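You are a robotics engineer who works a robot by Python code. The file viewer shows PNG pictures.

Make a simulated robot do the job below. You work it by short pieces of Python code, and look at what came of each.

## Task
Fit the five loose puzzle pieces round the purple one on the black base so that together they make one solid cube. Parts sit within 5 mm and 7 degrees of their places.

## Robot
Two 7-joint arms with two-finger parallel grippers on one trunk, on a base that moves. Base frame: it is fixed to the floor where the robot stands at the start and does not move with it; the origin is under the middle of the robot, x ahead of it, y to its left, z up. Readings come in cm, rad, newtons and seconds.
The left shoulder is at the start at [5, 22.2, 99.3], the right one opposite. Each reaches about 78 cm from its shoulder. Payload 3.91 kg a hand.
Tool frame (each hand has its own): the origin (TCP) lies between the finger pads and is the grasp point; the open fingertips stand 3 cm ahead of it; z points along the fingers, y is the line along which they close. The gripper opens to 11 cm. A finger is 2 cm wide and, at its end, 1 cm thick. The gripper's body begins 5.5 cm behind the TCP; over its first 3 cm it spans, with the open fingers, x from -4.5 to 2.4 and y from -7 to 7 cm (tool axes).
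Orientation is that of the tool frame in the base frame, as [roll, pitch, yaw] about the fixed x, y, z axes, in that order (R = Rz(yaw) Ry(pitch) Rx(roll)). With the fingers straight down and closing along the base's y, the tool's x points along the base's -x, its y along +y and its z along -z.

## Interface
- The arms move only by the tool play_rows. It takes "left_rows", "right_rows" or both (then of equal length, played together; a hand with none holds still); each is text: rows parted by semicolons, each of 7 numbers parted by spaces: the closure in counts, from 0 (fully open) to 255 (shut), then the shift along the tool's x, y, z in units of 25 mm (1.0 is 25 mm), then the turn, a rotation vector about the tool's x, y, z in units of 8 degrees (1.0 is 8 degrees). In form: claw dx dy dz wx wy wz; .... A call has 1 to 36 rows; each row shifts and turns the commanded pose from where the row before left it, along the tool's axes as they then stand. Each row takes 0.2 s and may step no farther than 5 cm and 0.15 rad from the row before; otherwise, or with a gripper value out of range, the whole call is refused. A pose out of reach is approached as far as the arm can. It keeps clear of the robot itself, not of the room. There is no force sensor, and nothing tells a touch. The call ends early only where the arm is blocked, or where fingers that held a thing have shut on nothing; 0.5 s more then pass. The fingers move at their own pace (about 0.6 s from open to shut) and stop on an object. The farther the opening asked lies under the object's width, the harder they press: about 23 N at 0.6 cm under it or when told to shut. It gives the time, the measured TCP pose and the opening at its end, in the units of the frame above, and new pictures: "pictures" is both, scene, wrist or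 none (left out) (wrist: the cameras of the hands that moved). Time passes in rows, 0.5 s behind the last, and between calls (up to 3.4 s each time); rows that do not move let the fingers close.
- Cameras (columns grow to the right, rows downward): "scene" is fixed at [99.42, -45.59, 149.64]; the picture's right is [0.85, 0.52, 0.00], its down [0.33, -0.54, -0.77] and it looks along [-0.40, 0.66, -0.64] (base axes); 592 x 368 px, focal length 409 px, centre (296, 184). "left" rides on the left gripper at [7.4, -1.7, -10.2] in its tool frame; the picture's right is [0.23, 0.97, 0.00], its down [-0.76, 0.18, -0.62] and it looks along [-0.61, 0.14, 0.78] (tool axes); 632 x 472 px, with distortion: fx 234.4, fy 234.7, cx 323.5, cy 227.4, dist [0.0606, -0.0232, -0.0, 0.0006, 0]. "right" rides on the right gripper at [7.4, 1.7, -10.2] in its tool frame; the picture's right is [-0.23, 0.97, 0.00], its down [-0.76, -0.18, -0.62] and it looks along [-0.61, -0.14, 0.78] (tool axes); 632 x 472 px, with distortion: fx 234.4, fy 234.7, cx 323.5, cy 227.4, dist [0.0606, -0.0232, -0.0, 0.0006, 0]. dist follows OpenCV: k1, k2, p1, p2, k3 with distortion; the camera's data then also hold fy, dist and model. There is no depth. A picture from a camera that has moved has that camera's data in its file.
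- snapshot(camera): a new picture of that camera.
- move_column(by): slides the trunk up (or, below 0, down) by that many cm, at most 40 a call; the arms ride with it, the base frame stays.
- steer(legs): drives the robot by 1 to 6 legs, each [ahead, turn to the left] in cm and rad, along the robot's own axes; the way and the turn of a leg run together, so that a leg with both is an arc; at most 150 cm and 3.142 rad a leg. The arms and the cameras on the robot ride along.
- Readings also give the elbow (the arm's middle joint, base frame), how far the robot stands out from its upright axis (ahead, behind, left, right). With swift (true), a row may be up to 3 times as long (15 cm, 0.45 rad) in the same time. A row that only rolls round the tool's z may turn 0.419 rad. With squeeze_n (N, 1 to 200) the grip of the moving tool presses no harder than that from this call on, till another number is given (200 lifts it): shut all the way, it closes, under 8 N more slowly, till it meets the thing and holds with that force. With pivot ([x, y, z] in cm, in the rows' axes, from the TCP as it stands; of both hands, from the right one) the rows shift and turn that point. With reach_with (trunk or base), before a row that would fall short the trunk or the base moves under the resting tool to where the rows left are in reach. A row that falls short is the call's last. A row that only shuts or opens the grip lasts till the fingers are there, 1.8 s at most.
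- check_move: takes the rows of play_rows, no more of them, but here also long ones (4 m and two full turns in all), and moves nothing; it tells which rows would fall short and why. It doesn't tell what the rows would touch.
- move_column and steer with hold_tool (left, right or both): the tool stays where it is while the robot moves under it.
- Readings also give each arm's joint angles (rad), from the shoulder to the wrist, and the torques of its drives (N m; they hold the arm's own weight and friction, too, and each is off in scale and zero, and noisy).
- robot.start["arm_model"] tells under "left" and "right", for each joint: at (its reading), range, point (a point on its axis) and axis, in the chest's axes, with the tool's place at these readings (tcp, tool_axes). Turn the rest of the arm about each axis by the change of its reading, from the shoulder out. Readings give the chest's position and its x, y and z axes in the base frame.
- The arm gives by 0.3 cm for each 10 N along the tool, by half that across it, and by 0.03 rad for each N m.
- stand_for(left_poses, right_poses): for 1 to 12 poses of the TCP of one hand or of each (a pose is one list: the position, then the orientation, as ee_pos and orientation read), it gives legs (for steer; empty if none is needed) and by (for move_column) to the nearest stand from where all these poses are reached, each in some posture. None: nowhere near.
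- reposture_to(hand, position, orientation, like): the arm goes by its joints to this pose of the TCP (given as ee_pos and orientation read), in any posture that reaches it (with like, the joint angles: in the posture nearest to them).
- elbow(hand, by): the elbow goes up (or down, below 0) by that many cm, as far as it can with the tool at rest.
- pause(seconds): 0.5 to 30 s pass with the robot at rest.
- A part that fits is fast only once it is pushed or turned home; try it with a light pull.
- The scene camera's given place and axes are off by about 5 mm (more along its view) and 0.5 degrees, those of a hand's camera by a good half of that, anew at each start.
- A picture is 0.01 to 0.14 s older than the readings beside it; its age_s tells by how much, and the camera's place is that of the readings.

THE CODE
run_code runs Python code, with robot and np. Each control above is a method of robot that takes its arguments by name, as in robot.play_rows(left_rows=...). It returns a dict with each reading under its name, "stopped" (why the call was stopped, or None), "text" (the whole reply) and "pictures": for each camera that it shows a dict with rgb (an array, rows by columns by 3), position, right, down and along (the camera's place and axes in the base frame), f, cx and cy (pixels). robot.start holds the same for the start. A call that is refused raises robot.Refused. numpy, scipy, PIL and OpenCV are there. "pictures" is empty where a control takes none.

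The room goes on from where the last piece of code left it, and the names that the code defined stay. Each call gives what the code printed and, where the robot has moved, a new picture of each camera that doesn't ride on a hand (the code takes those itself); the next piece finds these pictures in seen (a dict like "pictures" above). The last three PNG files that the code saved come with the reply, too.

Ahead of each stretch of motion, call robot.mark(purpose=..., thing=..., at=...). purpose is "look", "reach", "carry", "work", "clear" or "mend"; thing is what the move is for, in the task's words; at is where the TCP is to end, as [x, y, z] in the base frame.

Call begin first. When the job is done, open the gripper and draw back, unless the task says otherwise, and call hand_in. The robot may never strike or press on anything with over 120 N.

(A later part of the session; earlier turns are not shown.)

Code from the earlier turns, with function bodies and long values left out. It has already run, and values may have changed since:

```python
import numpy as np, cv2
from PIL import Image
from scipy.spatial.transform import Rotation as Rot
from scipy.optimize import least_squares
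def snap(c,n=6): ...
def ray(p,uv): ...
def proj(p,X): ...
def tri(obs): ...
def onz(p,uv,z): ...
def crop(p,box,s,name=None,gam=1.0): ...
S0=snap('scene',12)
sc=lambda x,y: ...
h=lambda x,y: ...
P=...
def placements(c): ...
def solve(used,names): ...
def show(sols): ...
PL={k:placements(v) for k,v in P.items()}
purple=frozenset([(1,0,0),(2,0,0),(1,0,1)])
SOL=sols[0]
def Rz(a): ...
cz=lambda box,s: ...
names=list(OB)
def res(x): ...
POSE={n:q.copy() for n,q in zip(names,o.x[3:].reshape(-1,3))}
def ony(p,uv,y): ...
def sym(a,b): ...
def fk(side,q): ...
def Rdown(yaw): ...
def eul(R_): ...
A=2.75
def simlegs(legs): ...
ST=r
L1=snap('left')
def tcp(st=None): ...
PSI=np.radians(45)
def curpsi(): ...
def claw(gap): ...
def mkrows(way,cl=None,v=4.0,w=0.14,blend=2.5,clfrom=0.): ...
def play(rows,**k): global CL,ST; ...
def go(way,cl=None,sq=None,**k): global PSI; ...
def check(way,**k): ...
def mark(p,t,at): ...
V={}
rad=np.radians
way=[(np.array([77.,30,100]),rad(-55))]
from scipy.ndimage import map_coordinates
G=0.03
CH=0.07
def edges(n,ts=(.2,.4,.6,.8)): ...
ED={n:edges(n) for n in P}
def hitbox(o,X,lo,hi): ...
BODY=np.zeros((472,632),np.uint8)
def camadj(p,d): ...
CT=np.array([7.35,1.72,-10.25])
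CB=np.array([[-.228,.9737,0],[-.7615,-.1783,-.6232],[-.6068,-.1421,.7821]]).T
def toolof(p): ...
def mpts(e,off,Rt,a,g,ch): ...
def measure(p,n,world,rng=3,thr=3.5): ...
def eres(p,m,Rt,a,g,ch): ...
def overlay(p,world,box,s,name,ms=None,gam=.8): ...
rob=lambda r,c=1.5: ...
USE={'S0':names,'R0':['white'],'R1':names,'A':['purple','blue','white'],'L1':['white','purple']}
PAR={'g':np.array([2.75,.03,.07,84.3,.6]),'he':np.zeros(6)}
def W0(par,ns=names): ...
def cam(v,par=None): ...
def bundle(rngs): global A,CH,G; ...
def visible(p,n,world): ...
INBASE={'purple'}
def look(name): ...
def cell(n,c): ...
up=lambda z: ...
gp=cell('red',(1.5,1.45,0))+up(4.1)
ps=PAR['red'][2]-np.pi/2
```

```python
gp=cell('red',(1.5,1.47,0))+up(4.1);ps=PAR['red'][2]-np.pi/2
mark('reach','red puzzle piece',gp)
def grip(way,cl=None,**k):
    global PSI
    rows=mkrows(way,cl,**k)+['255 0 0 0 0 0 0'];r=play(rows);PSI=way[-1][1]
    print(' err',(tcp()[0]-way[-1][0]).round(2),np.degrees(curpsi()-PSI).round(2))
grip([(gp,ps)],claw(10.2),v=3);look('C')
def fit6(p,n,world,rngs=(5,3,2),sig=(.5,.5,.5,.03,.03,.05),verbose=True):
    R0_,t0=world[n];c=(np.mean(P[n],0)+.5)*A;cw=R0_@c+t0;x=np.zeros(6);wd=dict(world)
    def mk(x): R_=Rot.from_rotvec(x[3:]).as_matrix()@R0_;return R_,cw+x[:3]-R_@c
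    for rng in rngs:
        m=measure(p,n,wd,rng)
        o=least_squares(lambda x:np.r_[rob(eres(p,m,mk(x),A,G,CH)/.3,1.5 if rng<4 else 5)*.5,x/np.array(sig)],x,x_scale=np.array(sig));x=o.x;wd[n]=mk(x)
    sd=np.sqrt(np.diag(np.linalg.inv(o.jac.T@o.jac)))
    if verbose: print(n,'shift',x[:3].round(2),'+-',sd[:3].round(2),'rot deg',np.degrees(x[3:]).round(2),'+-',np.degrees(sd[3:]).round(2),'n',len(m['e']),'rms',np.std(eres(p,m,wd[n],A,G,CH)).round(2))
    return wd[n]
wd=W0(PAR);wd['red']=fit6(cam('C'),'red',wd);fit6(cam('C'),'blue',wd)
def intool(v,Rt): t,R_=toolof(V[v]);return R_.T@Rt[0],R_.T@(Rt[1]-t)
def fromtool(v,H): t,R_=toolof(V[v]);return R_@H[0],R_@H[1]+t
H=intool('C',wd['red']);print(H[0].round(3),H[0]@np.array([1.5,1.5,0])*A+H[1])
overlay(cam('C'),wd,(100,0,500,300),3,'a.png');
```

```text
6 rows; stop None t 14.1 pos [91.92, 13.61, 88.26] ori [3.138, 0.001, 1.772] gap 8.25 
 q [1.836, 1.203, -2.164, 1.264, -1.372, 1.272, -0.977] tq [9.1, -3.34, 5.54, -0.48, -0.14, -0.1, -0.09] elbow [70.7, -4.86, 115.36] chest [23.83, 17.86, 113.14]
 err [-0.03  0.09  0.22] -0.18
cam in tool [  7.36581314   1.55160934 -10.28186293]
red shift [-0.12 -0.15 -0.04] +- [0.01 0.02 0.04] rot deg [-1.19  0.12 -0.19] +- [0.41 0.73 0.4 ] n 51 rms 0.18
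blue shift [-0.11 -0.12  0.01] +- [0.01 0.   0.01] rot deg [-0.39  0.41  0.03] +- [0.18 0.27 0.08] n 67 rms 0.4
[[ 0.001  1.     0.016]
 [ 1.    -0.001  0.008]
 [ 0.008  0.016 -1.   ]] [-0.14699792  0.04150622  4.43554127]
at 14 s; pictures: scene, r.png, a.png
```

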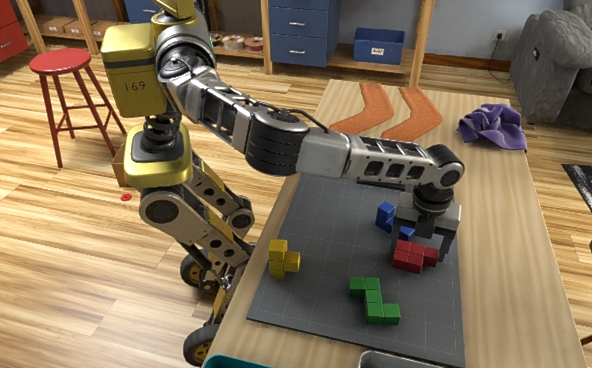

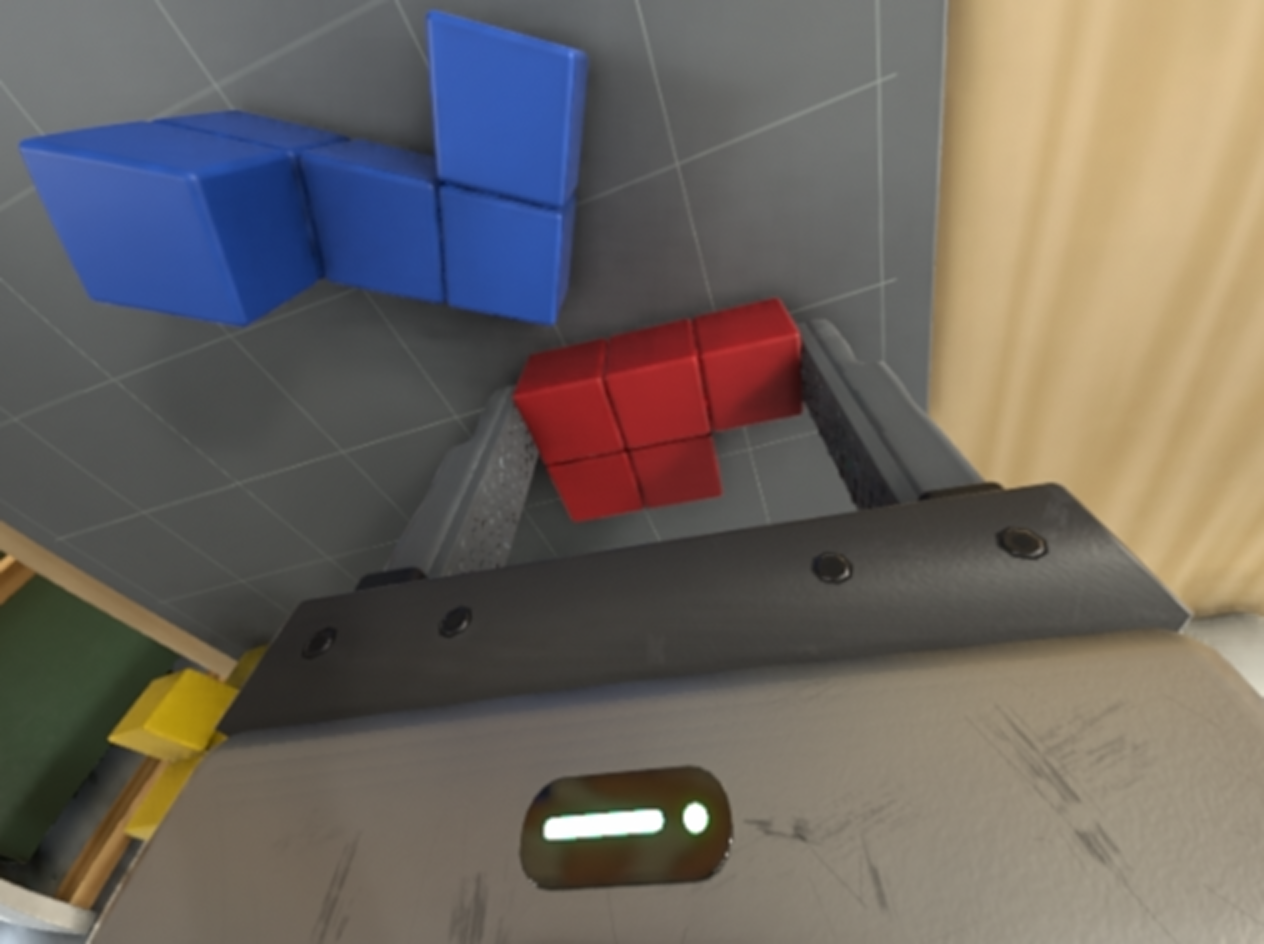

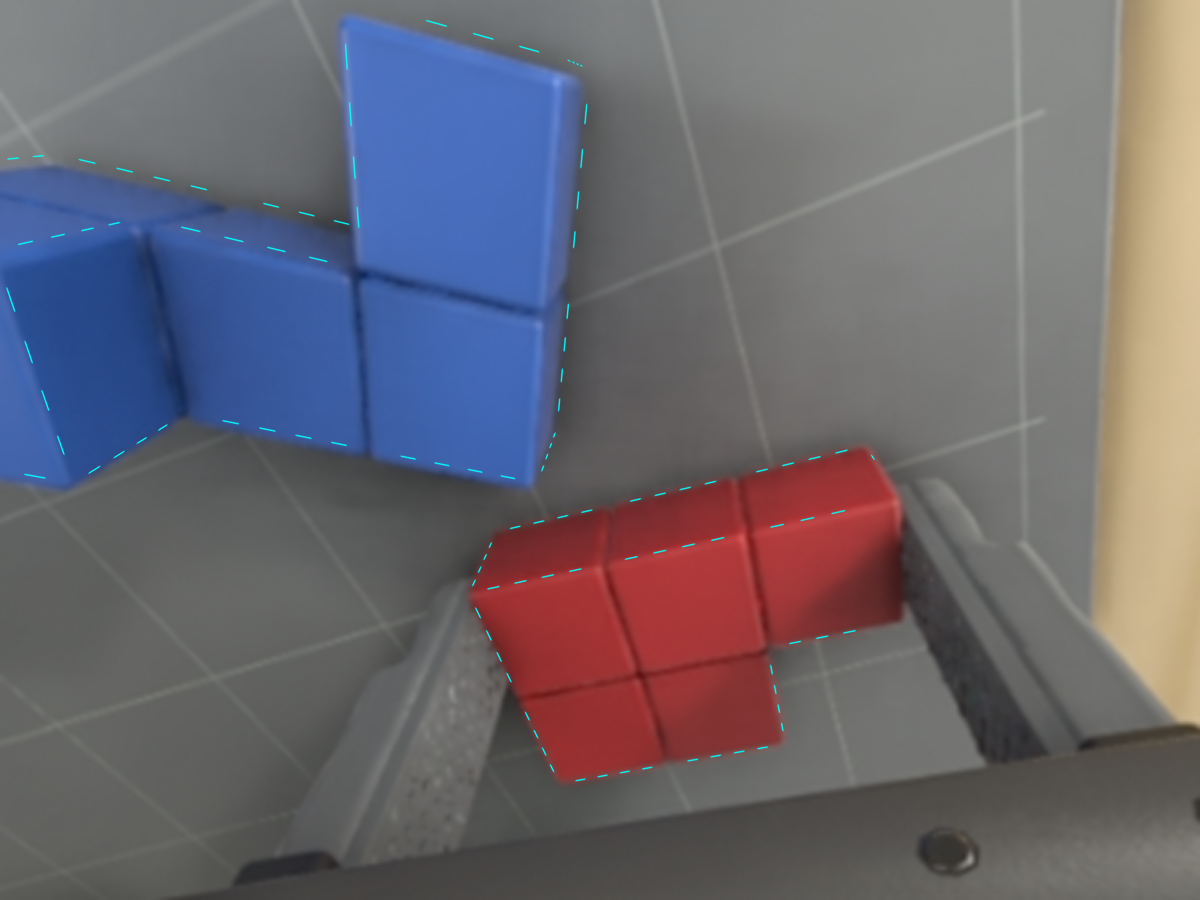

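```python
def goal(n,cube=None,k=0):
    Rc,tc=cube or W0(PAR)['purple']
    R_,t=[x for x in PL[n][SOL[n]] if x[0][2,2]==1][k]
    return Rc@R_,Rc@((t+.5-R_@np.full(3,.5))*A)+tc
def yaw(R_): return np.arctan2(R_[1,0]-R_[0,1],R_[0,0]+R_[1,1])
def tcpgoal(v,now,want,ref,psi_near):
    """tool goal that takes the piece from pose now (in view v) to pose want; ref = matched point in cells"""
    t,R_=toolof(V[v]);a=yaw(want[0]@now[0].T);r_=np.array(ref)*A
    p=want[0]@r_+want[1]+Rz(a)@(t-(now[0]@r_+now[1]))
    ps=np.arctan2(-R_[1,0],-R_[0,0])+a
    return p,psi_near+(ps-psi_near+np.pi)%(2*np.pi)-np.pi
USE['C']=['blue'];bundle([6,3,2])
wd=W0(PAR);wd['red']=fit6(cam('C'),'red',wd,sig=(.5,.5,.5,.005,.005,.05))
pg,ps=tcpgoal('C',wd['red'],goal('red'),(1.5,1,0),rad(-74));print(pg,np.degrees(ps))
Rc=W0(PAR)['purple'][0];p0=tcp()[0];pj=pg+Rc@[0,.5,0]
mark('carry','red puzzle piece',pg)
go([(p0+up(8.8),PSI),(pj+up(8.5),ps),(pj+up(2.2),ps)],blend=2.,v=3.5);look('D');
```

```text
g [ 2.803  0.03   0.089 83.947  0.811] +- [0.008 0.005 0.015 0.26  0.049] 
he [-0.257  0.03  -0.025 -0.    -0.001  0.003] +- [0.091 0.168 0.195 0.001 0.002 0.002] 
green [89.54  -5.8    0.507] +- [0.107 0.108 0.005] 29.05
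red [88.61   8.6    0.204] +- [0.091 0.089 0.004] 11.67
blue [81.001 18.019 -0.232] +- [0.076 0.073 0.003] -13.3
yellow [69.264 -6.358  0.44 ] +- [0.096 0.095 0.011] 25.2
white [58.183 33.457 -0.444] +- [0.068 0.07  0.005] -25.42
purple [72.596 31.409  0.292] +- [0.076 0.077 0.007] 16.71
vS0 [-0.397  0.447 -0.484 -0.002  0.005  0.004] +- [0.253 0.251 0.256 0.002 0.003 0.002] 
vR0 [ 0.023  0.046  0.051 -0.002 -0.001  0.   ] +- [0.131 0.121 0.126 0.002 0.002 0.003] 
vR1 [ 0.008  0.007 -0.004 -0.001 -0.     0.   ] +- [0.059 0.058 0.056 0.002 0.001 0.001] 
vA [-0.03   0.008  0.026 -0.001 -0.    -0.   ] +- [0.048 0.045 0.044 0.002 0.001 0.002] 
vL1 [-0.169 -0.115 -0.014 -0.004 -0.005 -0.005] +- [0.255 0.31  0.267 0.004 0.004 0.004] 
vB [-0.048  0.019  0.005  0.002 -0.    -0.   ] +- [0.044 0.042 0.04  0.001 0.002 0.001] 
vC [ 0.055 -0.04  -0.037  0.001  0.     0.001] +- [0.043 0.042 0.042 0.002 0.002 0.002] 
{('S0', 'green'): (77, 0.43), ('S0', 'red'): (64, 0.26), ('S0', 'blue'): (80, 0.19), ('S0', 'yellow'): (63, 0.59), ('S0', 'white'): (69, 0.37), ('S0', 'purple'): (42, 0.31), ('R0', 'white'): (72, 0.28), ('R1', 'green'): (67, 0.37), ('R1', 'red'): (69, 0.27), ('R1', 'blue'): (88, 0.34), ('R1', 'yellow'): (4, 0.31), ('R1', 'white'): (52, 0.27), ('R1', 'purple'): (43, 0.39), ('A', 'purple'): (30, 0.2), ('A', 'blue'): (88, 0.23), ('A', 'white'): (24, 0.34), ('L1', 'white'): (52, 0.18), ('L1', 'purple'): (30, 0.22), ('B', 'red'): (64, 0.21), ('B', 'blue'): (74, 0.23), ('B', 'green'): (42, 0.16), ('B', 'yellow'): (23, 0.41), ('C', 'blue'): (71, 0.38)}
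red shift [ 0.   -0.02 -0.02] +- [0.01 0.02 0.03] rot deg [-0.26  0.03 -0.14] +- [0.25 0.27 0.26] n 51 rms 0.23
[74.46010328 39.33422858 89.13824623] -73.35254454547335
16 rows; stop None t 17.8 pos [74.39, 39.87, 91.28] ori [-3.139, -0.004, 1.864] gap 8.25 
 q [1.799, 0.625, -2.025, 1.459, -1.337, 1.279, -0.318] tq [12.78, -0.92, 5.69, -0.72, -0.18, -0.11, -0.14] elbow [71.87, 12.19, 118.04] chest [23.83, 17.86, 113.17]
 err [ 0.07  0.06 -0.06] 0.15
cam in tool [  7.50116242   1.76619895 -10.21469058]
at 18 s; pictures: scene, r.png
```

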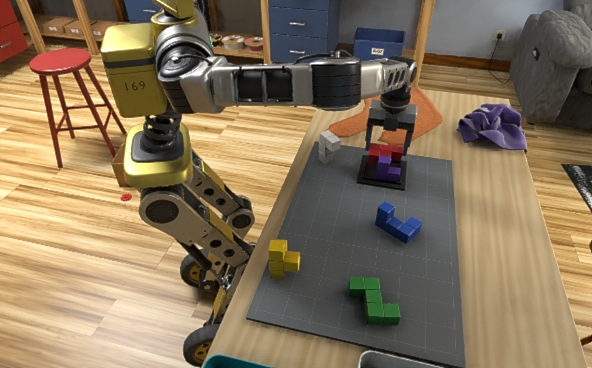

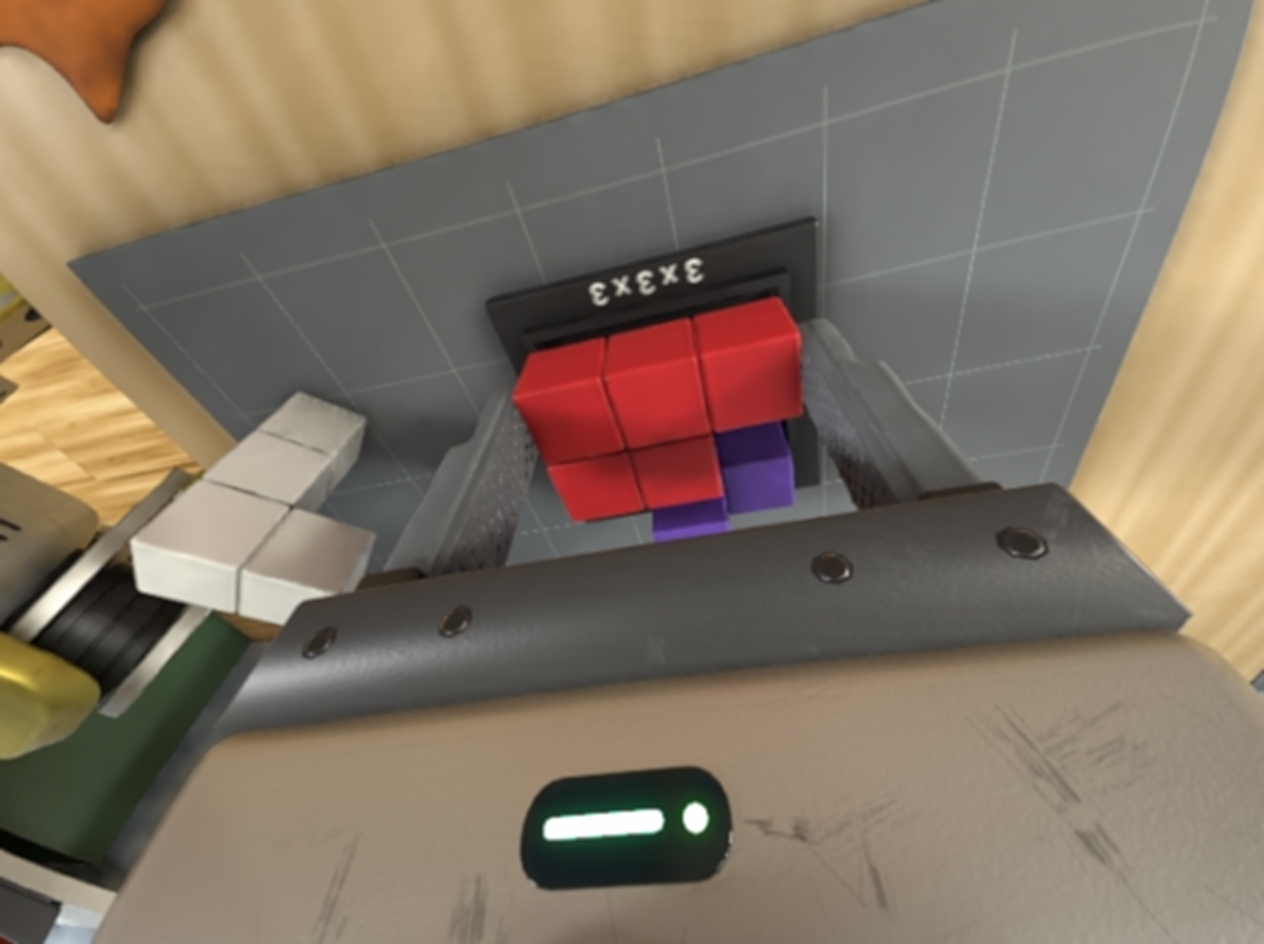

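```python
def rel(c1,c2,Rt):
    B1=np.c_[c1['right'],c1['down'],c1['along']];B2=np.c_[c2['right'],c2['down'],c2['along']];M=B2@B1.T
    return M@Rt[0],M@(Rt[1]-c1['position'])+c2['position']
redC=wd['red']
V['D']['extra']={'red':rel(cam('C'),cam('D'),redC)};USE['D']=['white','purple'];bundle([4,3,2])
wd=W0(PAR);wd['red']=rel(cam('C'),cam('D'),redC);wd['red']=fit6(cam('D'),'red',wd,sig=(.5,.5,.5,.005,.005,.05))
def err(n,now,cube=None,k=0):
    Rc,tc=cube or W0(PAR)['purple'];g_=goal(n,cube,k);c=(np.mean(P[n],0)+.5)*A
    print(n,'off (i,j,k)',(Rc.T@(now[0]@c+now[1]-g_[0]@c-g_[1])).round(3),'deg',np.degrees(Rc.T@Rot.from_matrix(now[0]@g_[0].T).as_rotvec()).round(2))
err('red',wd['red'])
def rect(p,z,s=60,lo=-2.5,hi=11,gam=.5,cube=None):
    Rc,tc=cube or W0(PAR)['purple'];n=int((hi-lo)*s);ii,jj=np.meshgrid(lo+np.arange(n)/s,hi-np.arange(n)/s)
    uv=proj(p,np.c_[ii.ravel(),jj.ravel(),np.full(n*n,z)]@Rc.T+tc).reshape(n,n,2).astype(np.float32)
    im=cv2.remap(p['rgb'].astype(np.float32),uv[...,0],uv[...,1],cv2.INTER_CUBIC)
    im=np.clip(300*(np.clip(im,0,255)/255)**gam,0,255).astype(np.uint8)
    for k in range(4):
        for m in range(4): cv2.drawMarker(im,(int(round((k*A-lo)*s)),int(round((hi-m*A)*s))),(0,255,255),0,14,1)
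    return im
Image.fromarray(np.vstack([np.hstack([rect(cam(v),z) for v in('A','D')]) for z in (0,.6)])).save('a.png')
Image.fromarray(np.vstack([np.hstack([rect(cam(v),z) for v in('R1','L1')]) for z in (0,.6)])).save('b.png')
overlay(cam('D'),wd,(225,95,425,285),6,'c.png',gam=.5);
```

```text
g [ 2.807  0.03   0.087 83.876  0.775] +- [0.007 0.005 0.015 0.253 0.041] 
he [-0.199  0.049  0.011 -0.    -0.002  0.004] +- [0.075 0.164 0.193 0.001 0.002 0.002] 
green [89.566 -5.868  0.506] +- [0.097 0.098 0.005] 28.96
red [88.656  8.555  0.202] +- [0.082 0.081 0.004] 11.57
blue [81.049 18.003 -0.234] +- [0.069 0.069 0.002] -13.39
yellow [69.261 -6.388  0.438] +- [0.094 0.091 0.01 ] 25.11
white [58.218 33.505 -0.447] +- [0.06  0.062 0.005] -25.61
purple [72.662 31.422  0.291] +- [0.065 0.071 0.007] 16.65
vS0 [-0.448  0.475 -0.586 -0.002  0.006  0.005] +- [0.241 0.249 0.235 0.002 0.002 0.002] 
vR0 [ 0.015  0.007  0.035 -0.002 -0.001 -0.001] +- [0.129 0.118 0.125 0.002 0.002 0.003] 
vR1 [ 0.007  0.016 -0.004 -0.001 -0.    -0.   ] +- [0.058 0.058 0.056 0.002 0.001 0.001] 
vA [-0.023 -0.015  0.014 -0.     0.    -0.   ] +- [0.044 0.042 0.039 0.001 0.001 0.001] 
vL1 [-0.192 -0.067  0.027 -0.004 -0.005 -0.003] +- [0.244 0.305 0.263 0.004 0.003 0.004] 
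vB [-0.038  0.004  0.012  0.002 -0.    -0.   ] +- [0.043 0.041 0.038 0.001 0.002 0.001] 
vC [ 0.064 -0.062 -0.024  0.001  0.001  0.001] +- [0.042 0.039 0.04  0.002 0.002 0.002] 
vD [-0.021  0.057 -0.004 -0.001 -0.     0.   ] +- [0.049 0.047 0.039 0.002 0.002 0.002] 
{('S0', 'green'): (77, 0.43), ('S0', 'red'): (64, 0.26), ('S0', 'blue'): (80, 0.19), ('S0', 'yellow'): (63, 0.59), ('S0', 'white'): (69, 0.37), ('S0', 'purple'): (42, 0.32), ('R0', 'white'): (72, 0.27), ('R1', 'green'): (67, 0.37), ('R1', 'red'): (69, 0.27), ('R1', 'blue'): (88, 0.34), ('R1', 'yellow'): (4, 0.27), ('R1', 'white'): (52, 0.27), ('R1', 'purple'): (43, 0.39), ('A', 'purple'): (30, 0.22), ('A', 'blue'): (88, 0.23), ('A', 'white'): (24, 0.33), ('L1', 'white'): (52, 0.18), ('L1', 'purple'): (30, 0.21), ('B', 'red'): (64, 0.21), ('B', 'blue'): (74, 0.23), ('B', 'green'): (42, 0.16), ('B', 'yellow'): (23, 0.41), ('C', 'blue'): (71, 0.39), ('D', 'white'): (52, 0.18), ('D', 'purple'): (18, 0.12)}
red shift [0.07 0.02 0.02] +- [0.01 0.02 0.03] rot deg [-0.05 -0.04 -0.15] +- [0.25 0.27 0.25] n 52 rms 0.21
red off (i,j,k) [-0.022  0.588  2.322] deg [-0.07  0.53  0.13]
at 18 s; pictures: a.png, b.png, c.png
```

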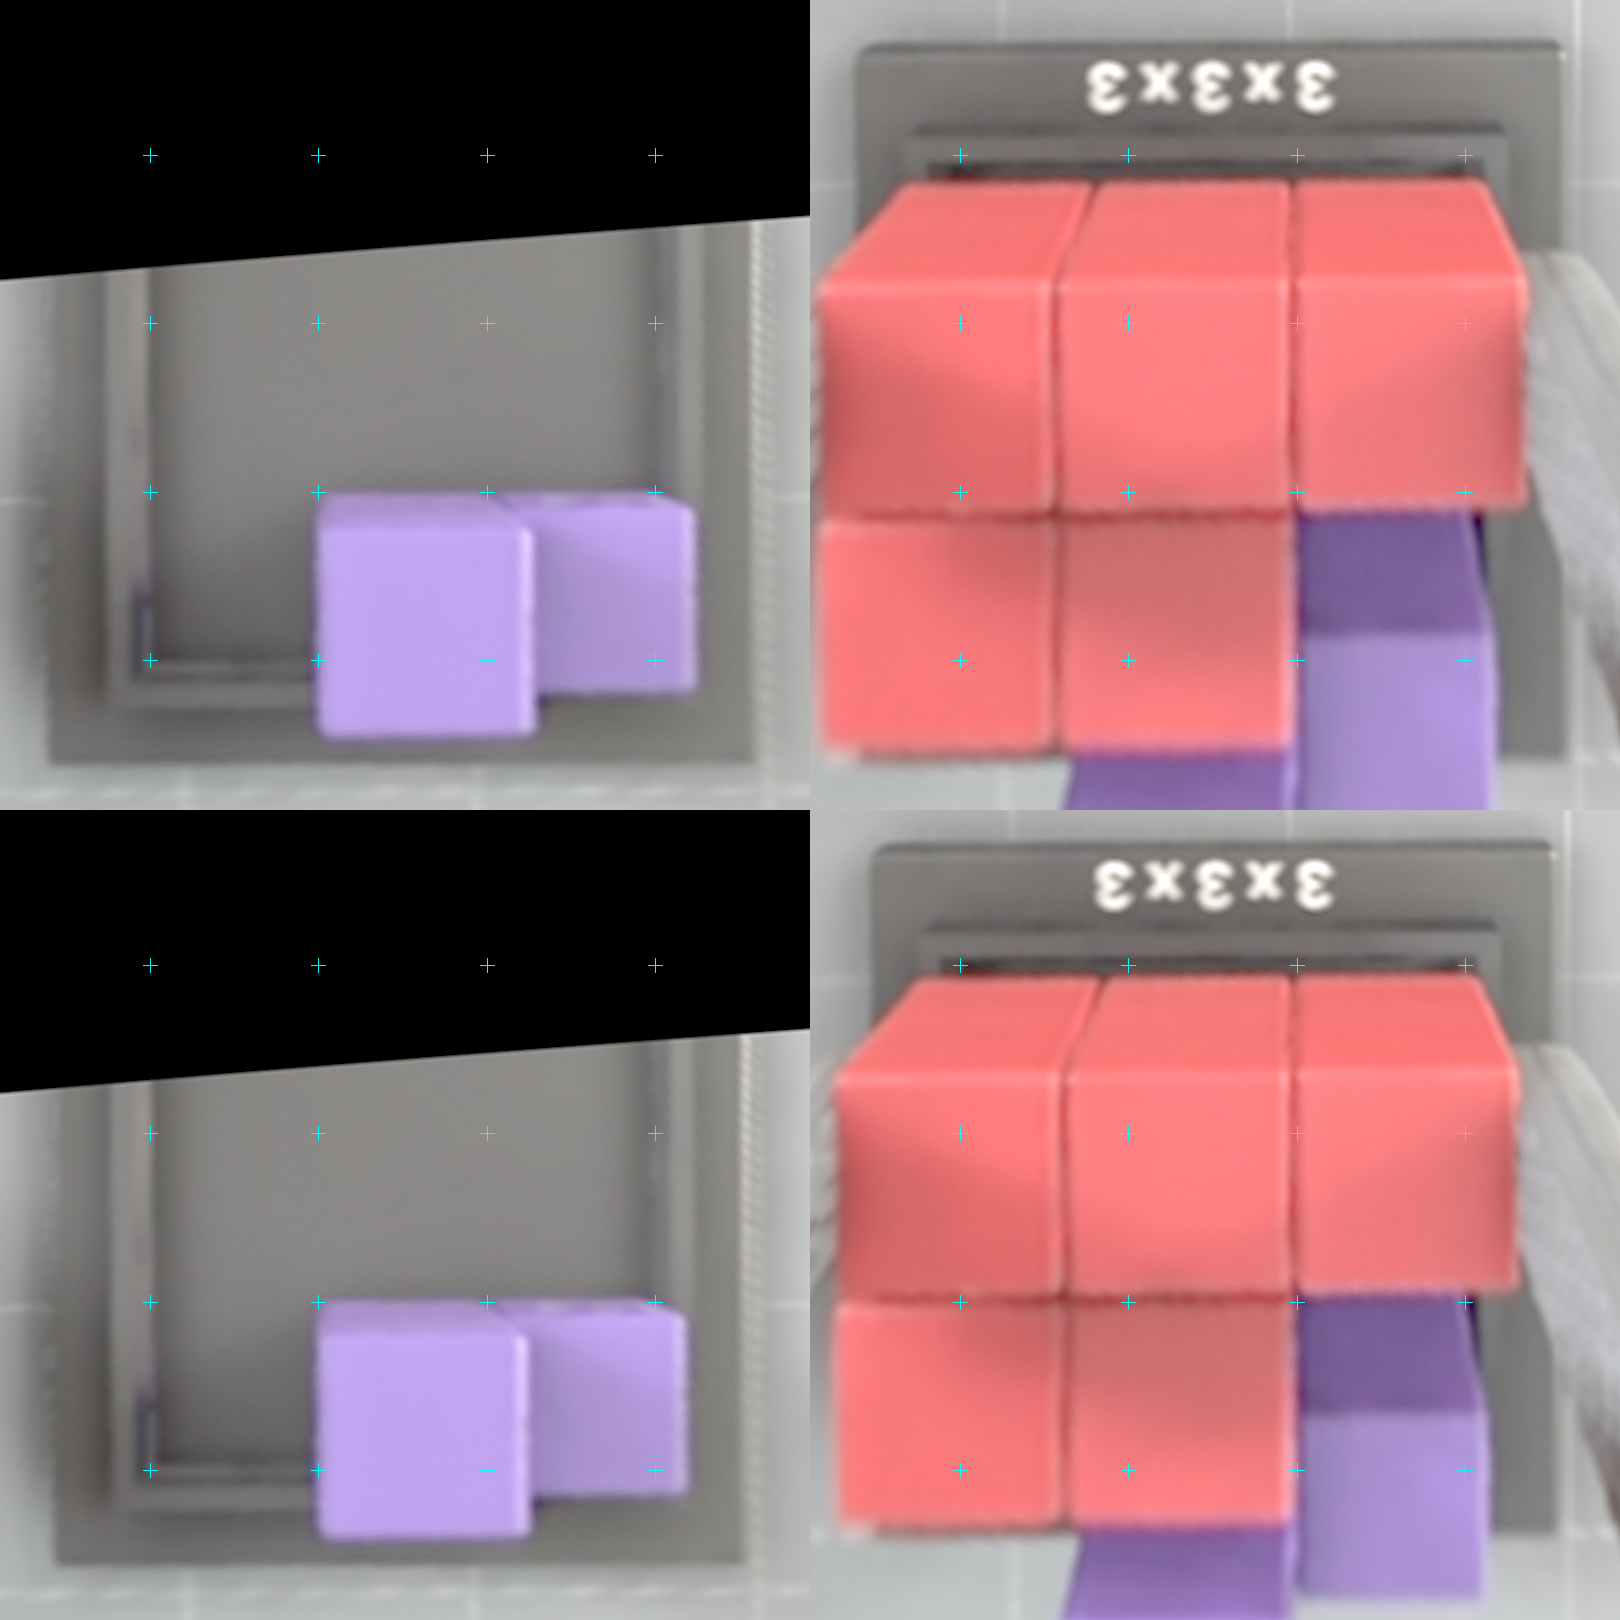

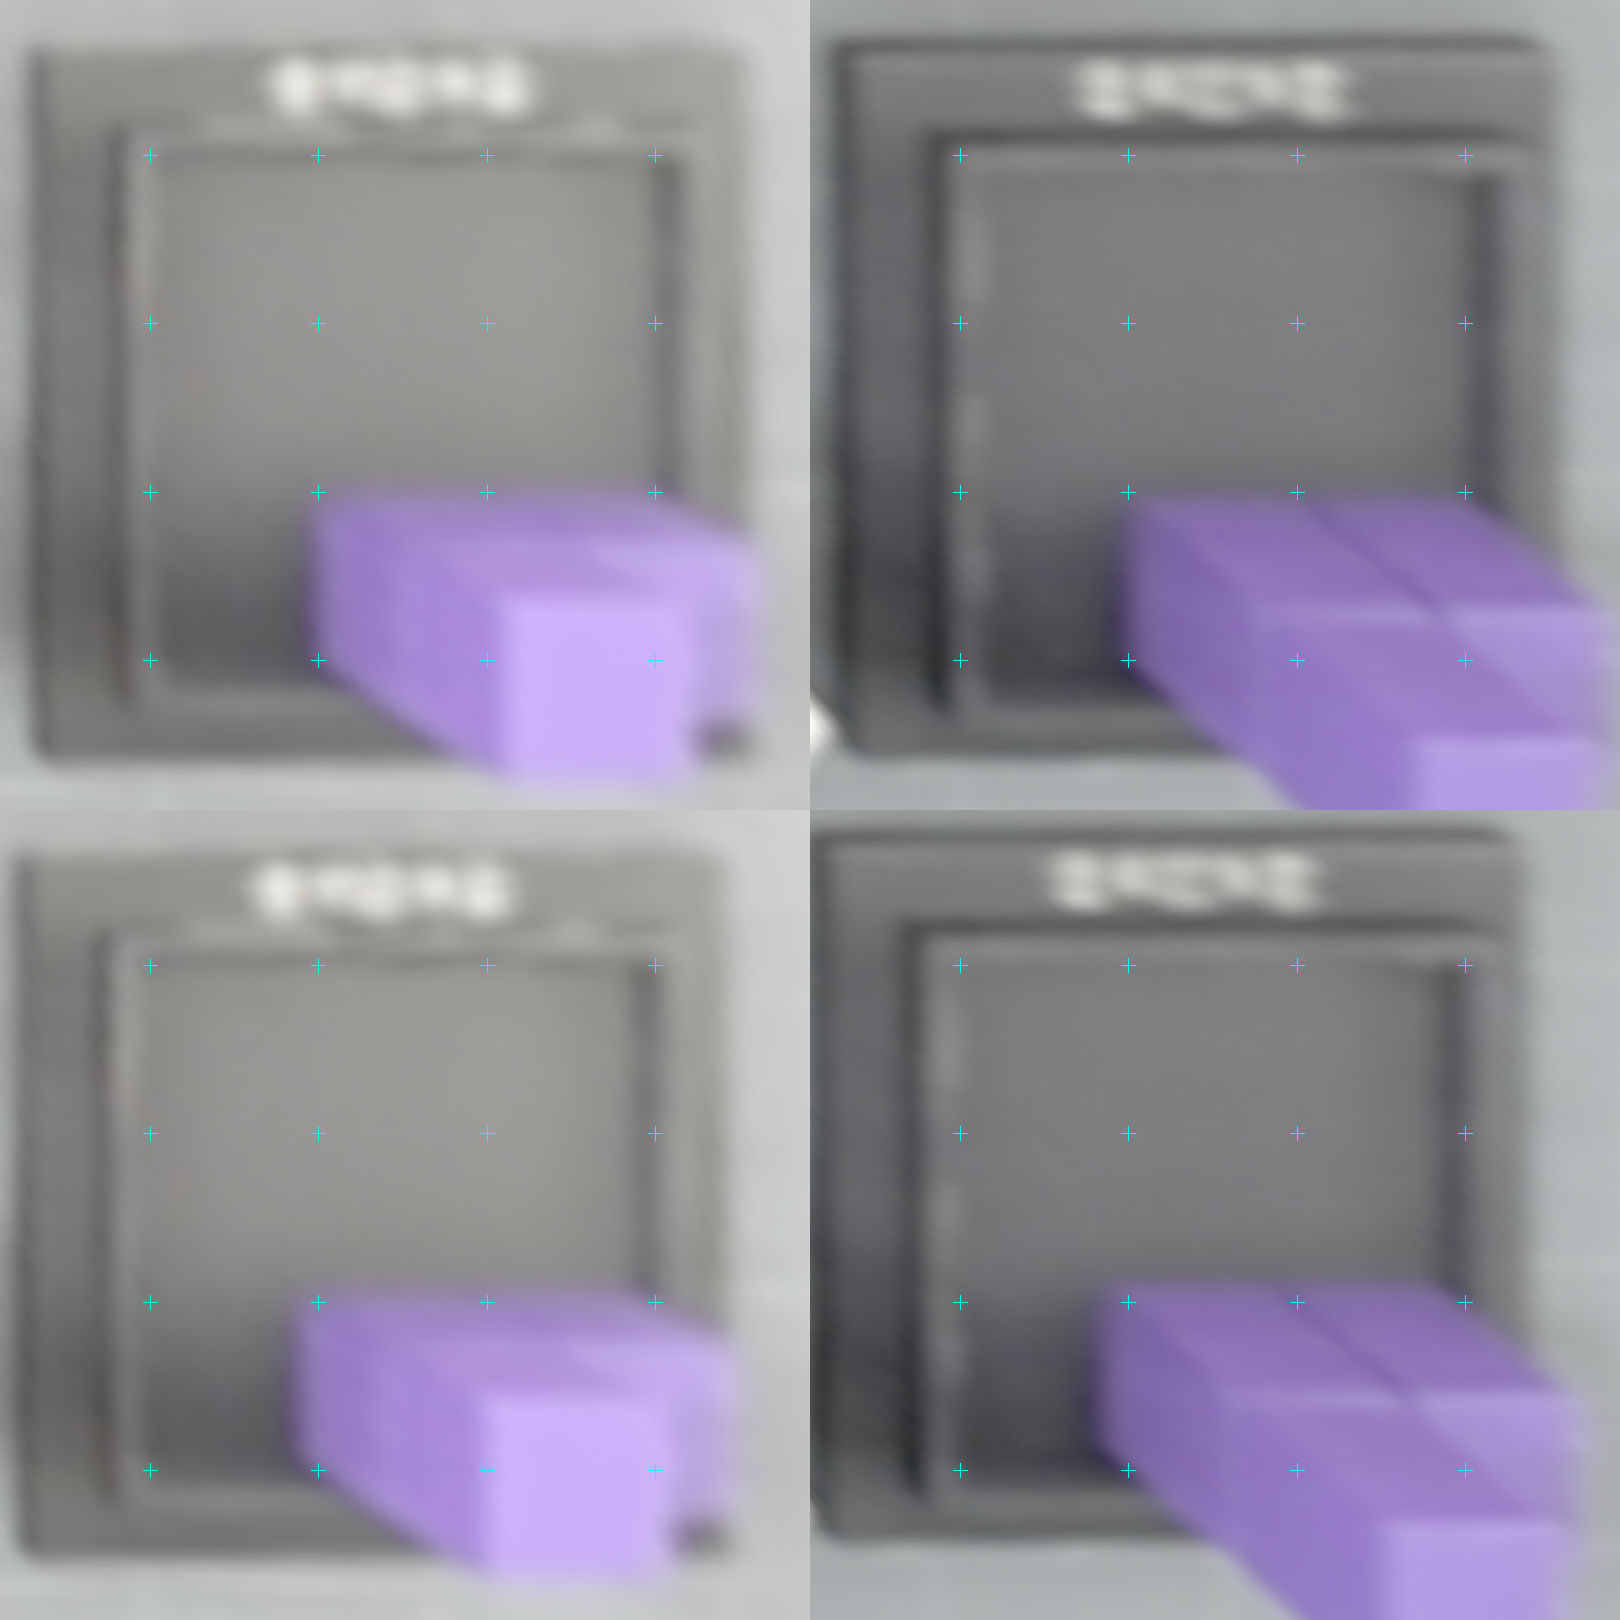

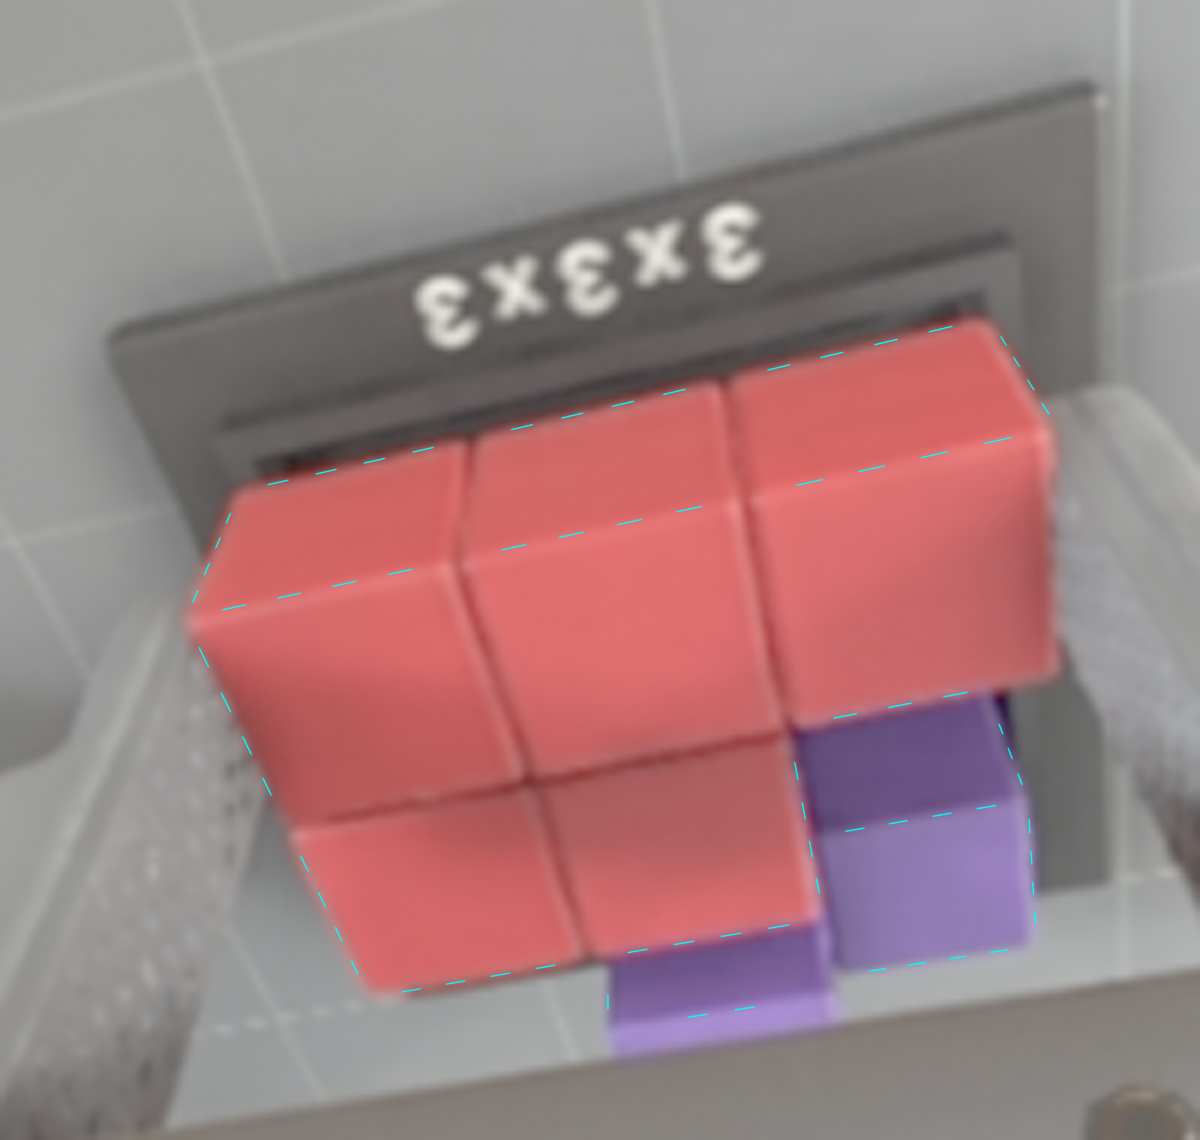

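```python
def delta(n,now,cube=None,off=(0,0,0),dyaw=0.,k=0):
    """TCP goal as a shift from the present reading"""
    Rc,tc=cube or W0(PAR)['purple'];g_=goal(n,cube,k);c=(np.mean(P[n],0)+.5)*A
    a=yaw(g_[0]@now[0].T)+rad(dyaw);t=tcp()[0];cn=now[0]@c+now[1]
    return g_[0]@c+g_[1]+Rc@np.array(off)+Rz(a)@(t-cn),curpsi()+a
redD=wd['red']
pg,ps=delta('red',redD,off=(0,.05,.02),dyaw=.2);print(pg-tcp()[0])
mark('carry','red puzzle piece',pg)
go([(pg+up(1.3),ps),(pg,ps)],v=.9,blend=.3);look('E')
def locate(v,held,Rt,vprev,use,extra={}):
    V[v]['extra']={held:rel(cam(vprev),cam(v),Rt),**extra};c0=cam(vprev);USE[v]=use
    import io,contextlib
    with contextlib.redirect_stdout(io.StringIO()): bundle([5,3,2])
    print(PAR['g'].round(3),PAR['purple'].round(3),PAR['v'+v].round(3))
    wd={**W0(PAR),**extra};wd[held]=rel(c0,cam(v),Rt);wd[held]=fit6(cam(v),held,wd,sig=(.5,.5,.5,.01,.01,.05));err(held,wd[held]);return wd
wd=locate('E','red',redD,'D',['white','purple'])
overlay(cam('E'),wd,(225,95,425,285),6,'c.png',gam=.5);
```

```text
[ 0.17382769 -0.5089757  -2.3022255 ]
6 rows; stop None t 20.1 pos [74.37, 39.3, 89.05] ori [3.137, 0.005, 1.863] gap 8.25 
 q [1.765, 0.632, -2.042, 1.471, -1.375, 1.241, -0.304] tq [12.66, -2.04, 5.45, 0.01, 0.38, 0.13, -0.07] elbow [72.01, 12.16, 117.34] chest [23.85, 17.86, 113.17]
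 err [-0.19 -0.06  0.07] -0.12
cam in tool [  7.39539888   1.74435652 -10.28920287]
[ 2.807  0.03   0.086 83.864  0.767] [72.648 31.43   0.293] [ 0.045 -0.005 -0.037  0.     0.001  0.001]
red shift [-0.   -0.03 -0.02] +- [0.01 0.02 0.03] rot deg [-0.46  0.03 -0.12] +- [0.35 0.47 0.34] n 51 rms 0.32
red off (i,j,k) [-0.08  -0.003  0.125] deg [-0.81  0.24 -0.05]
at 20 s; pictures: scene, r.png, c.png
```

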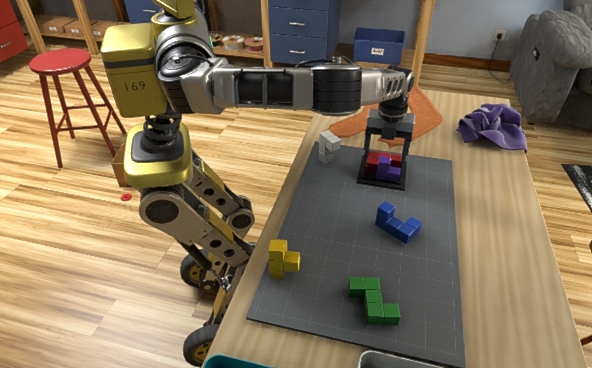

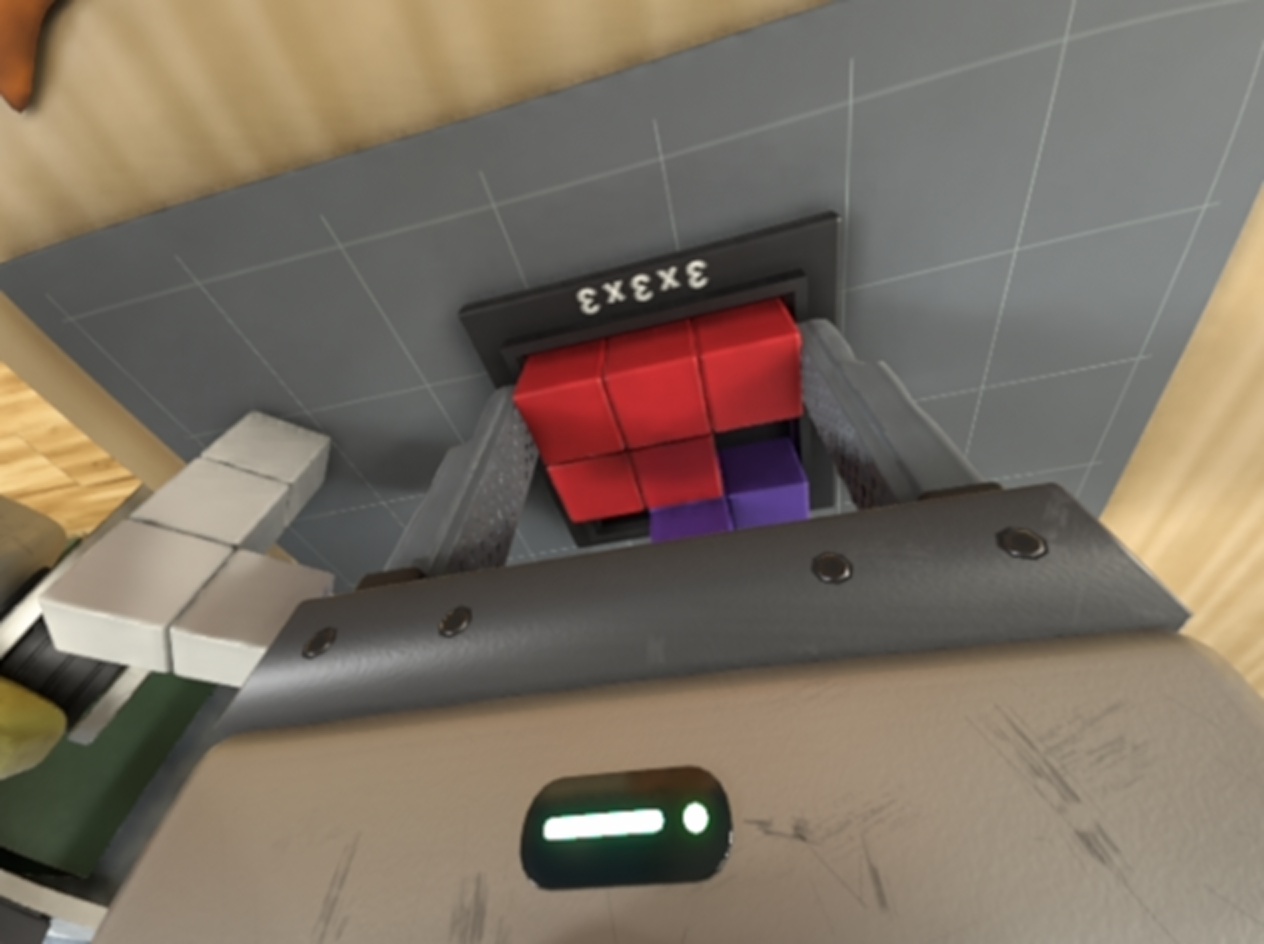

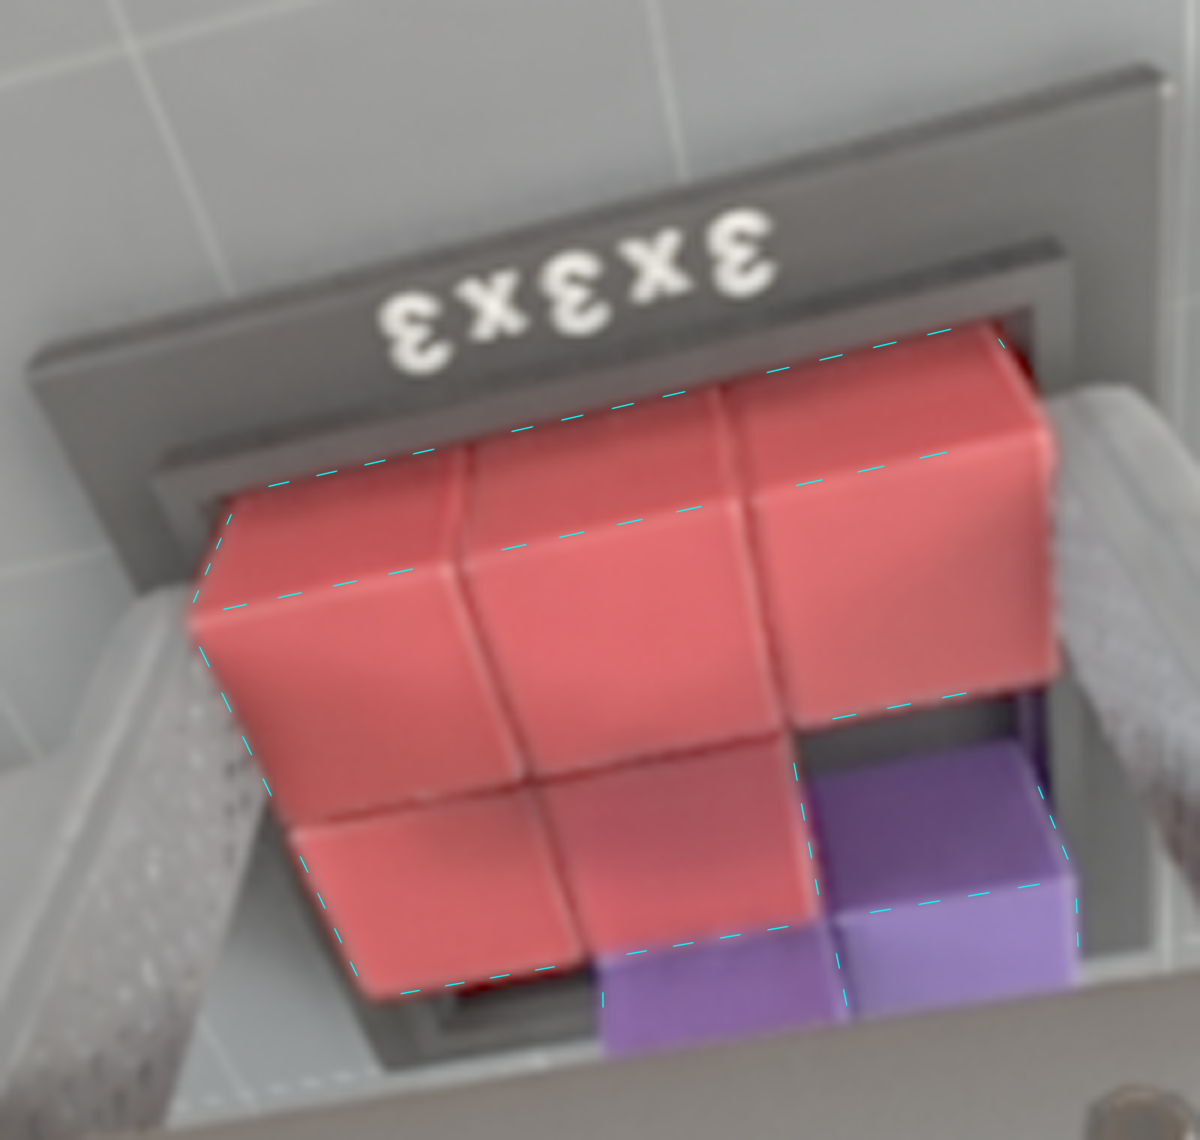

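```python
def wrench(st0,st1,zoff=3.5):
    C=np.array(st1['chest axes']).T;t,R_,pts,axs=fk('right',st1['right_joint angles']);c=t+R_@[0,0,zoff]
    J=np.c_[np.cross(axs,(c-pts)/100),axs];d=np.array(st1['right_joint torques'])-st0['right_joint torques']
    s=np.array([1.2,1.2,.5,.4,.06,.06,.05]);pr=np.array([10,10,10,.15,.15,.15])
    x=np.linalg.lstsq(np.r_[J/s[:,None],np.diag(1/pr)],np.r_[-d/s,np.zeros(6)],rcond=None)[0];Rc=W0(PAR)['purple'][0]
    print('force on hand (i,j,k)',(Rc.T@C@x[:3]).round(1),'moment',(Rc.T@C@x[3:]).round(2),'dtq',d.round(2))
wrench(V['D']['st'],V['E']['st'])
Image.fromarray(np.hstack([rect(cam('E'),z) for z in (0,.4)])).save('a.png')
s=snap('scene');V['S1']=s;overlay(camadj(s,PAR['vS0']),wd,(350,130,420,200),14,'b.png',gam=.6);
```

```text
force on hand (i,j,k) [ 2.6  0.2 -0.2] moment [ 0.01 -0.01  0.06] dtq [-0.12 -1.12 -0.24  0.73  0.56  0.24  0.07]
at 20 s; pictures: a.png, b.png
```

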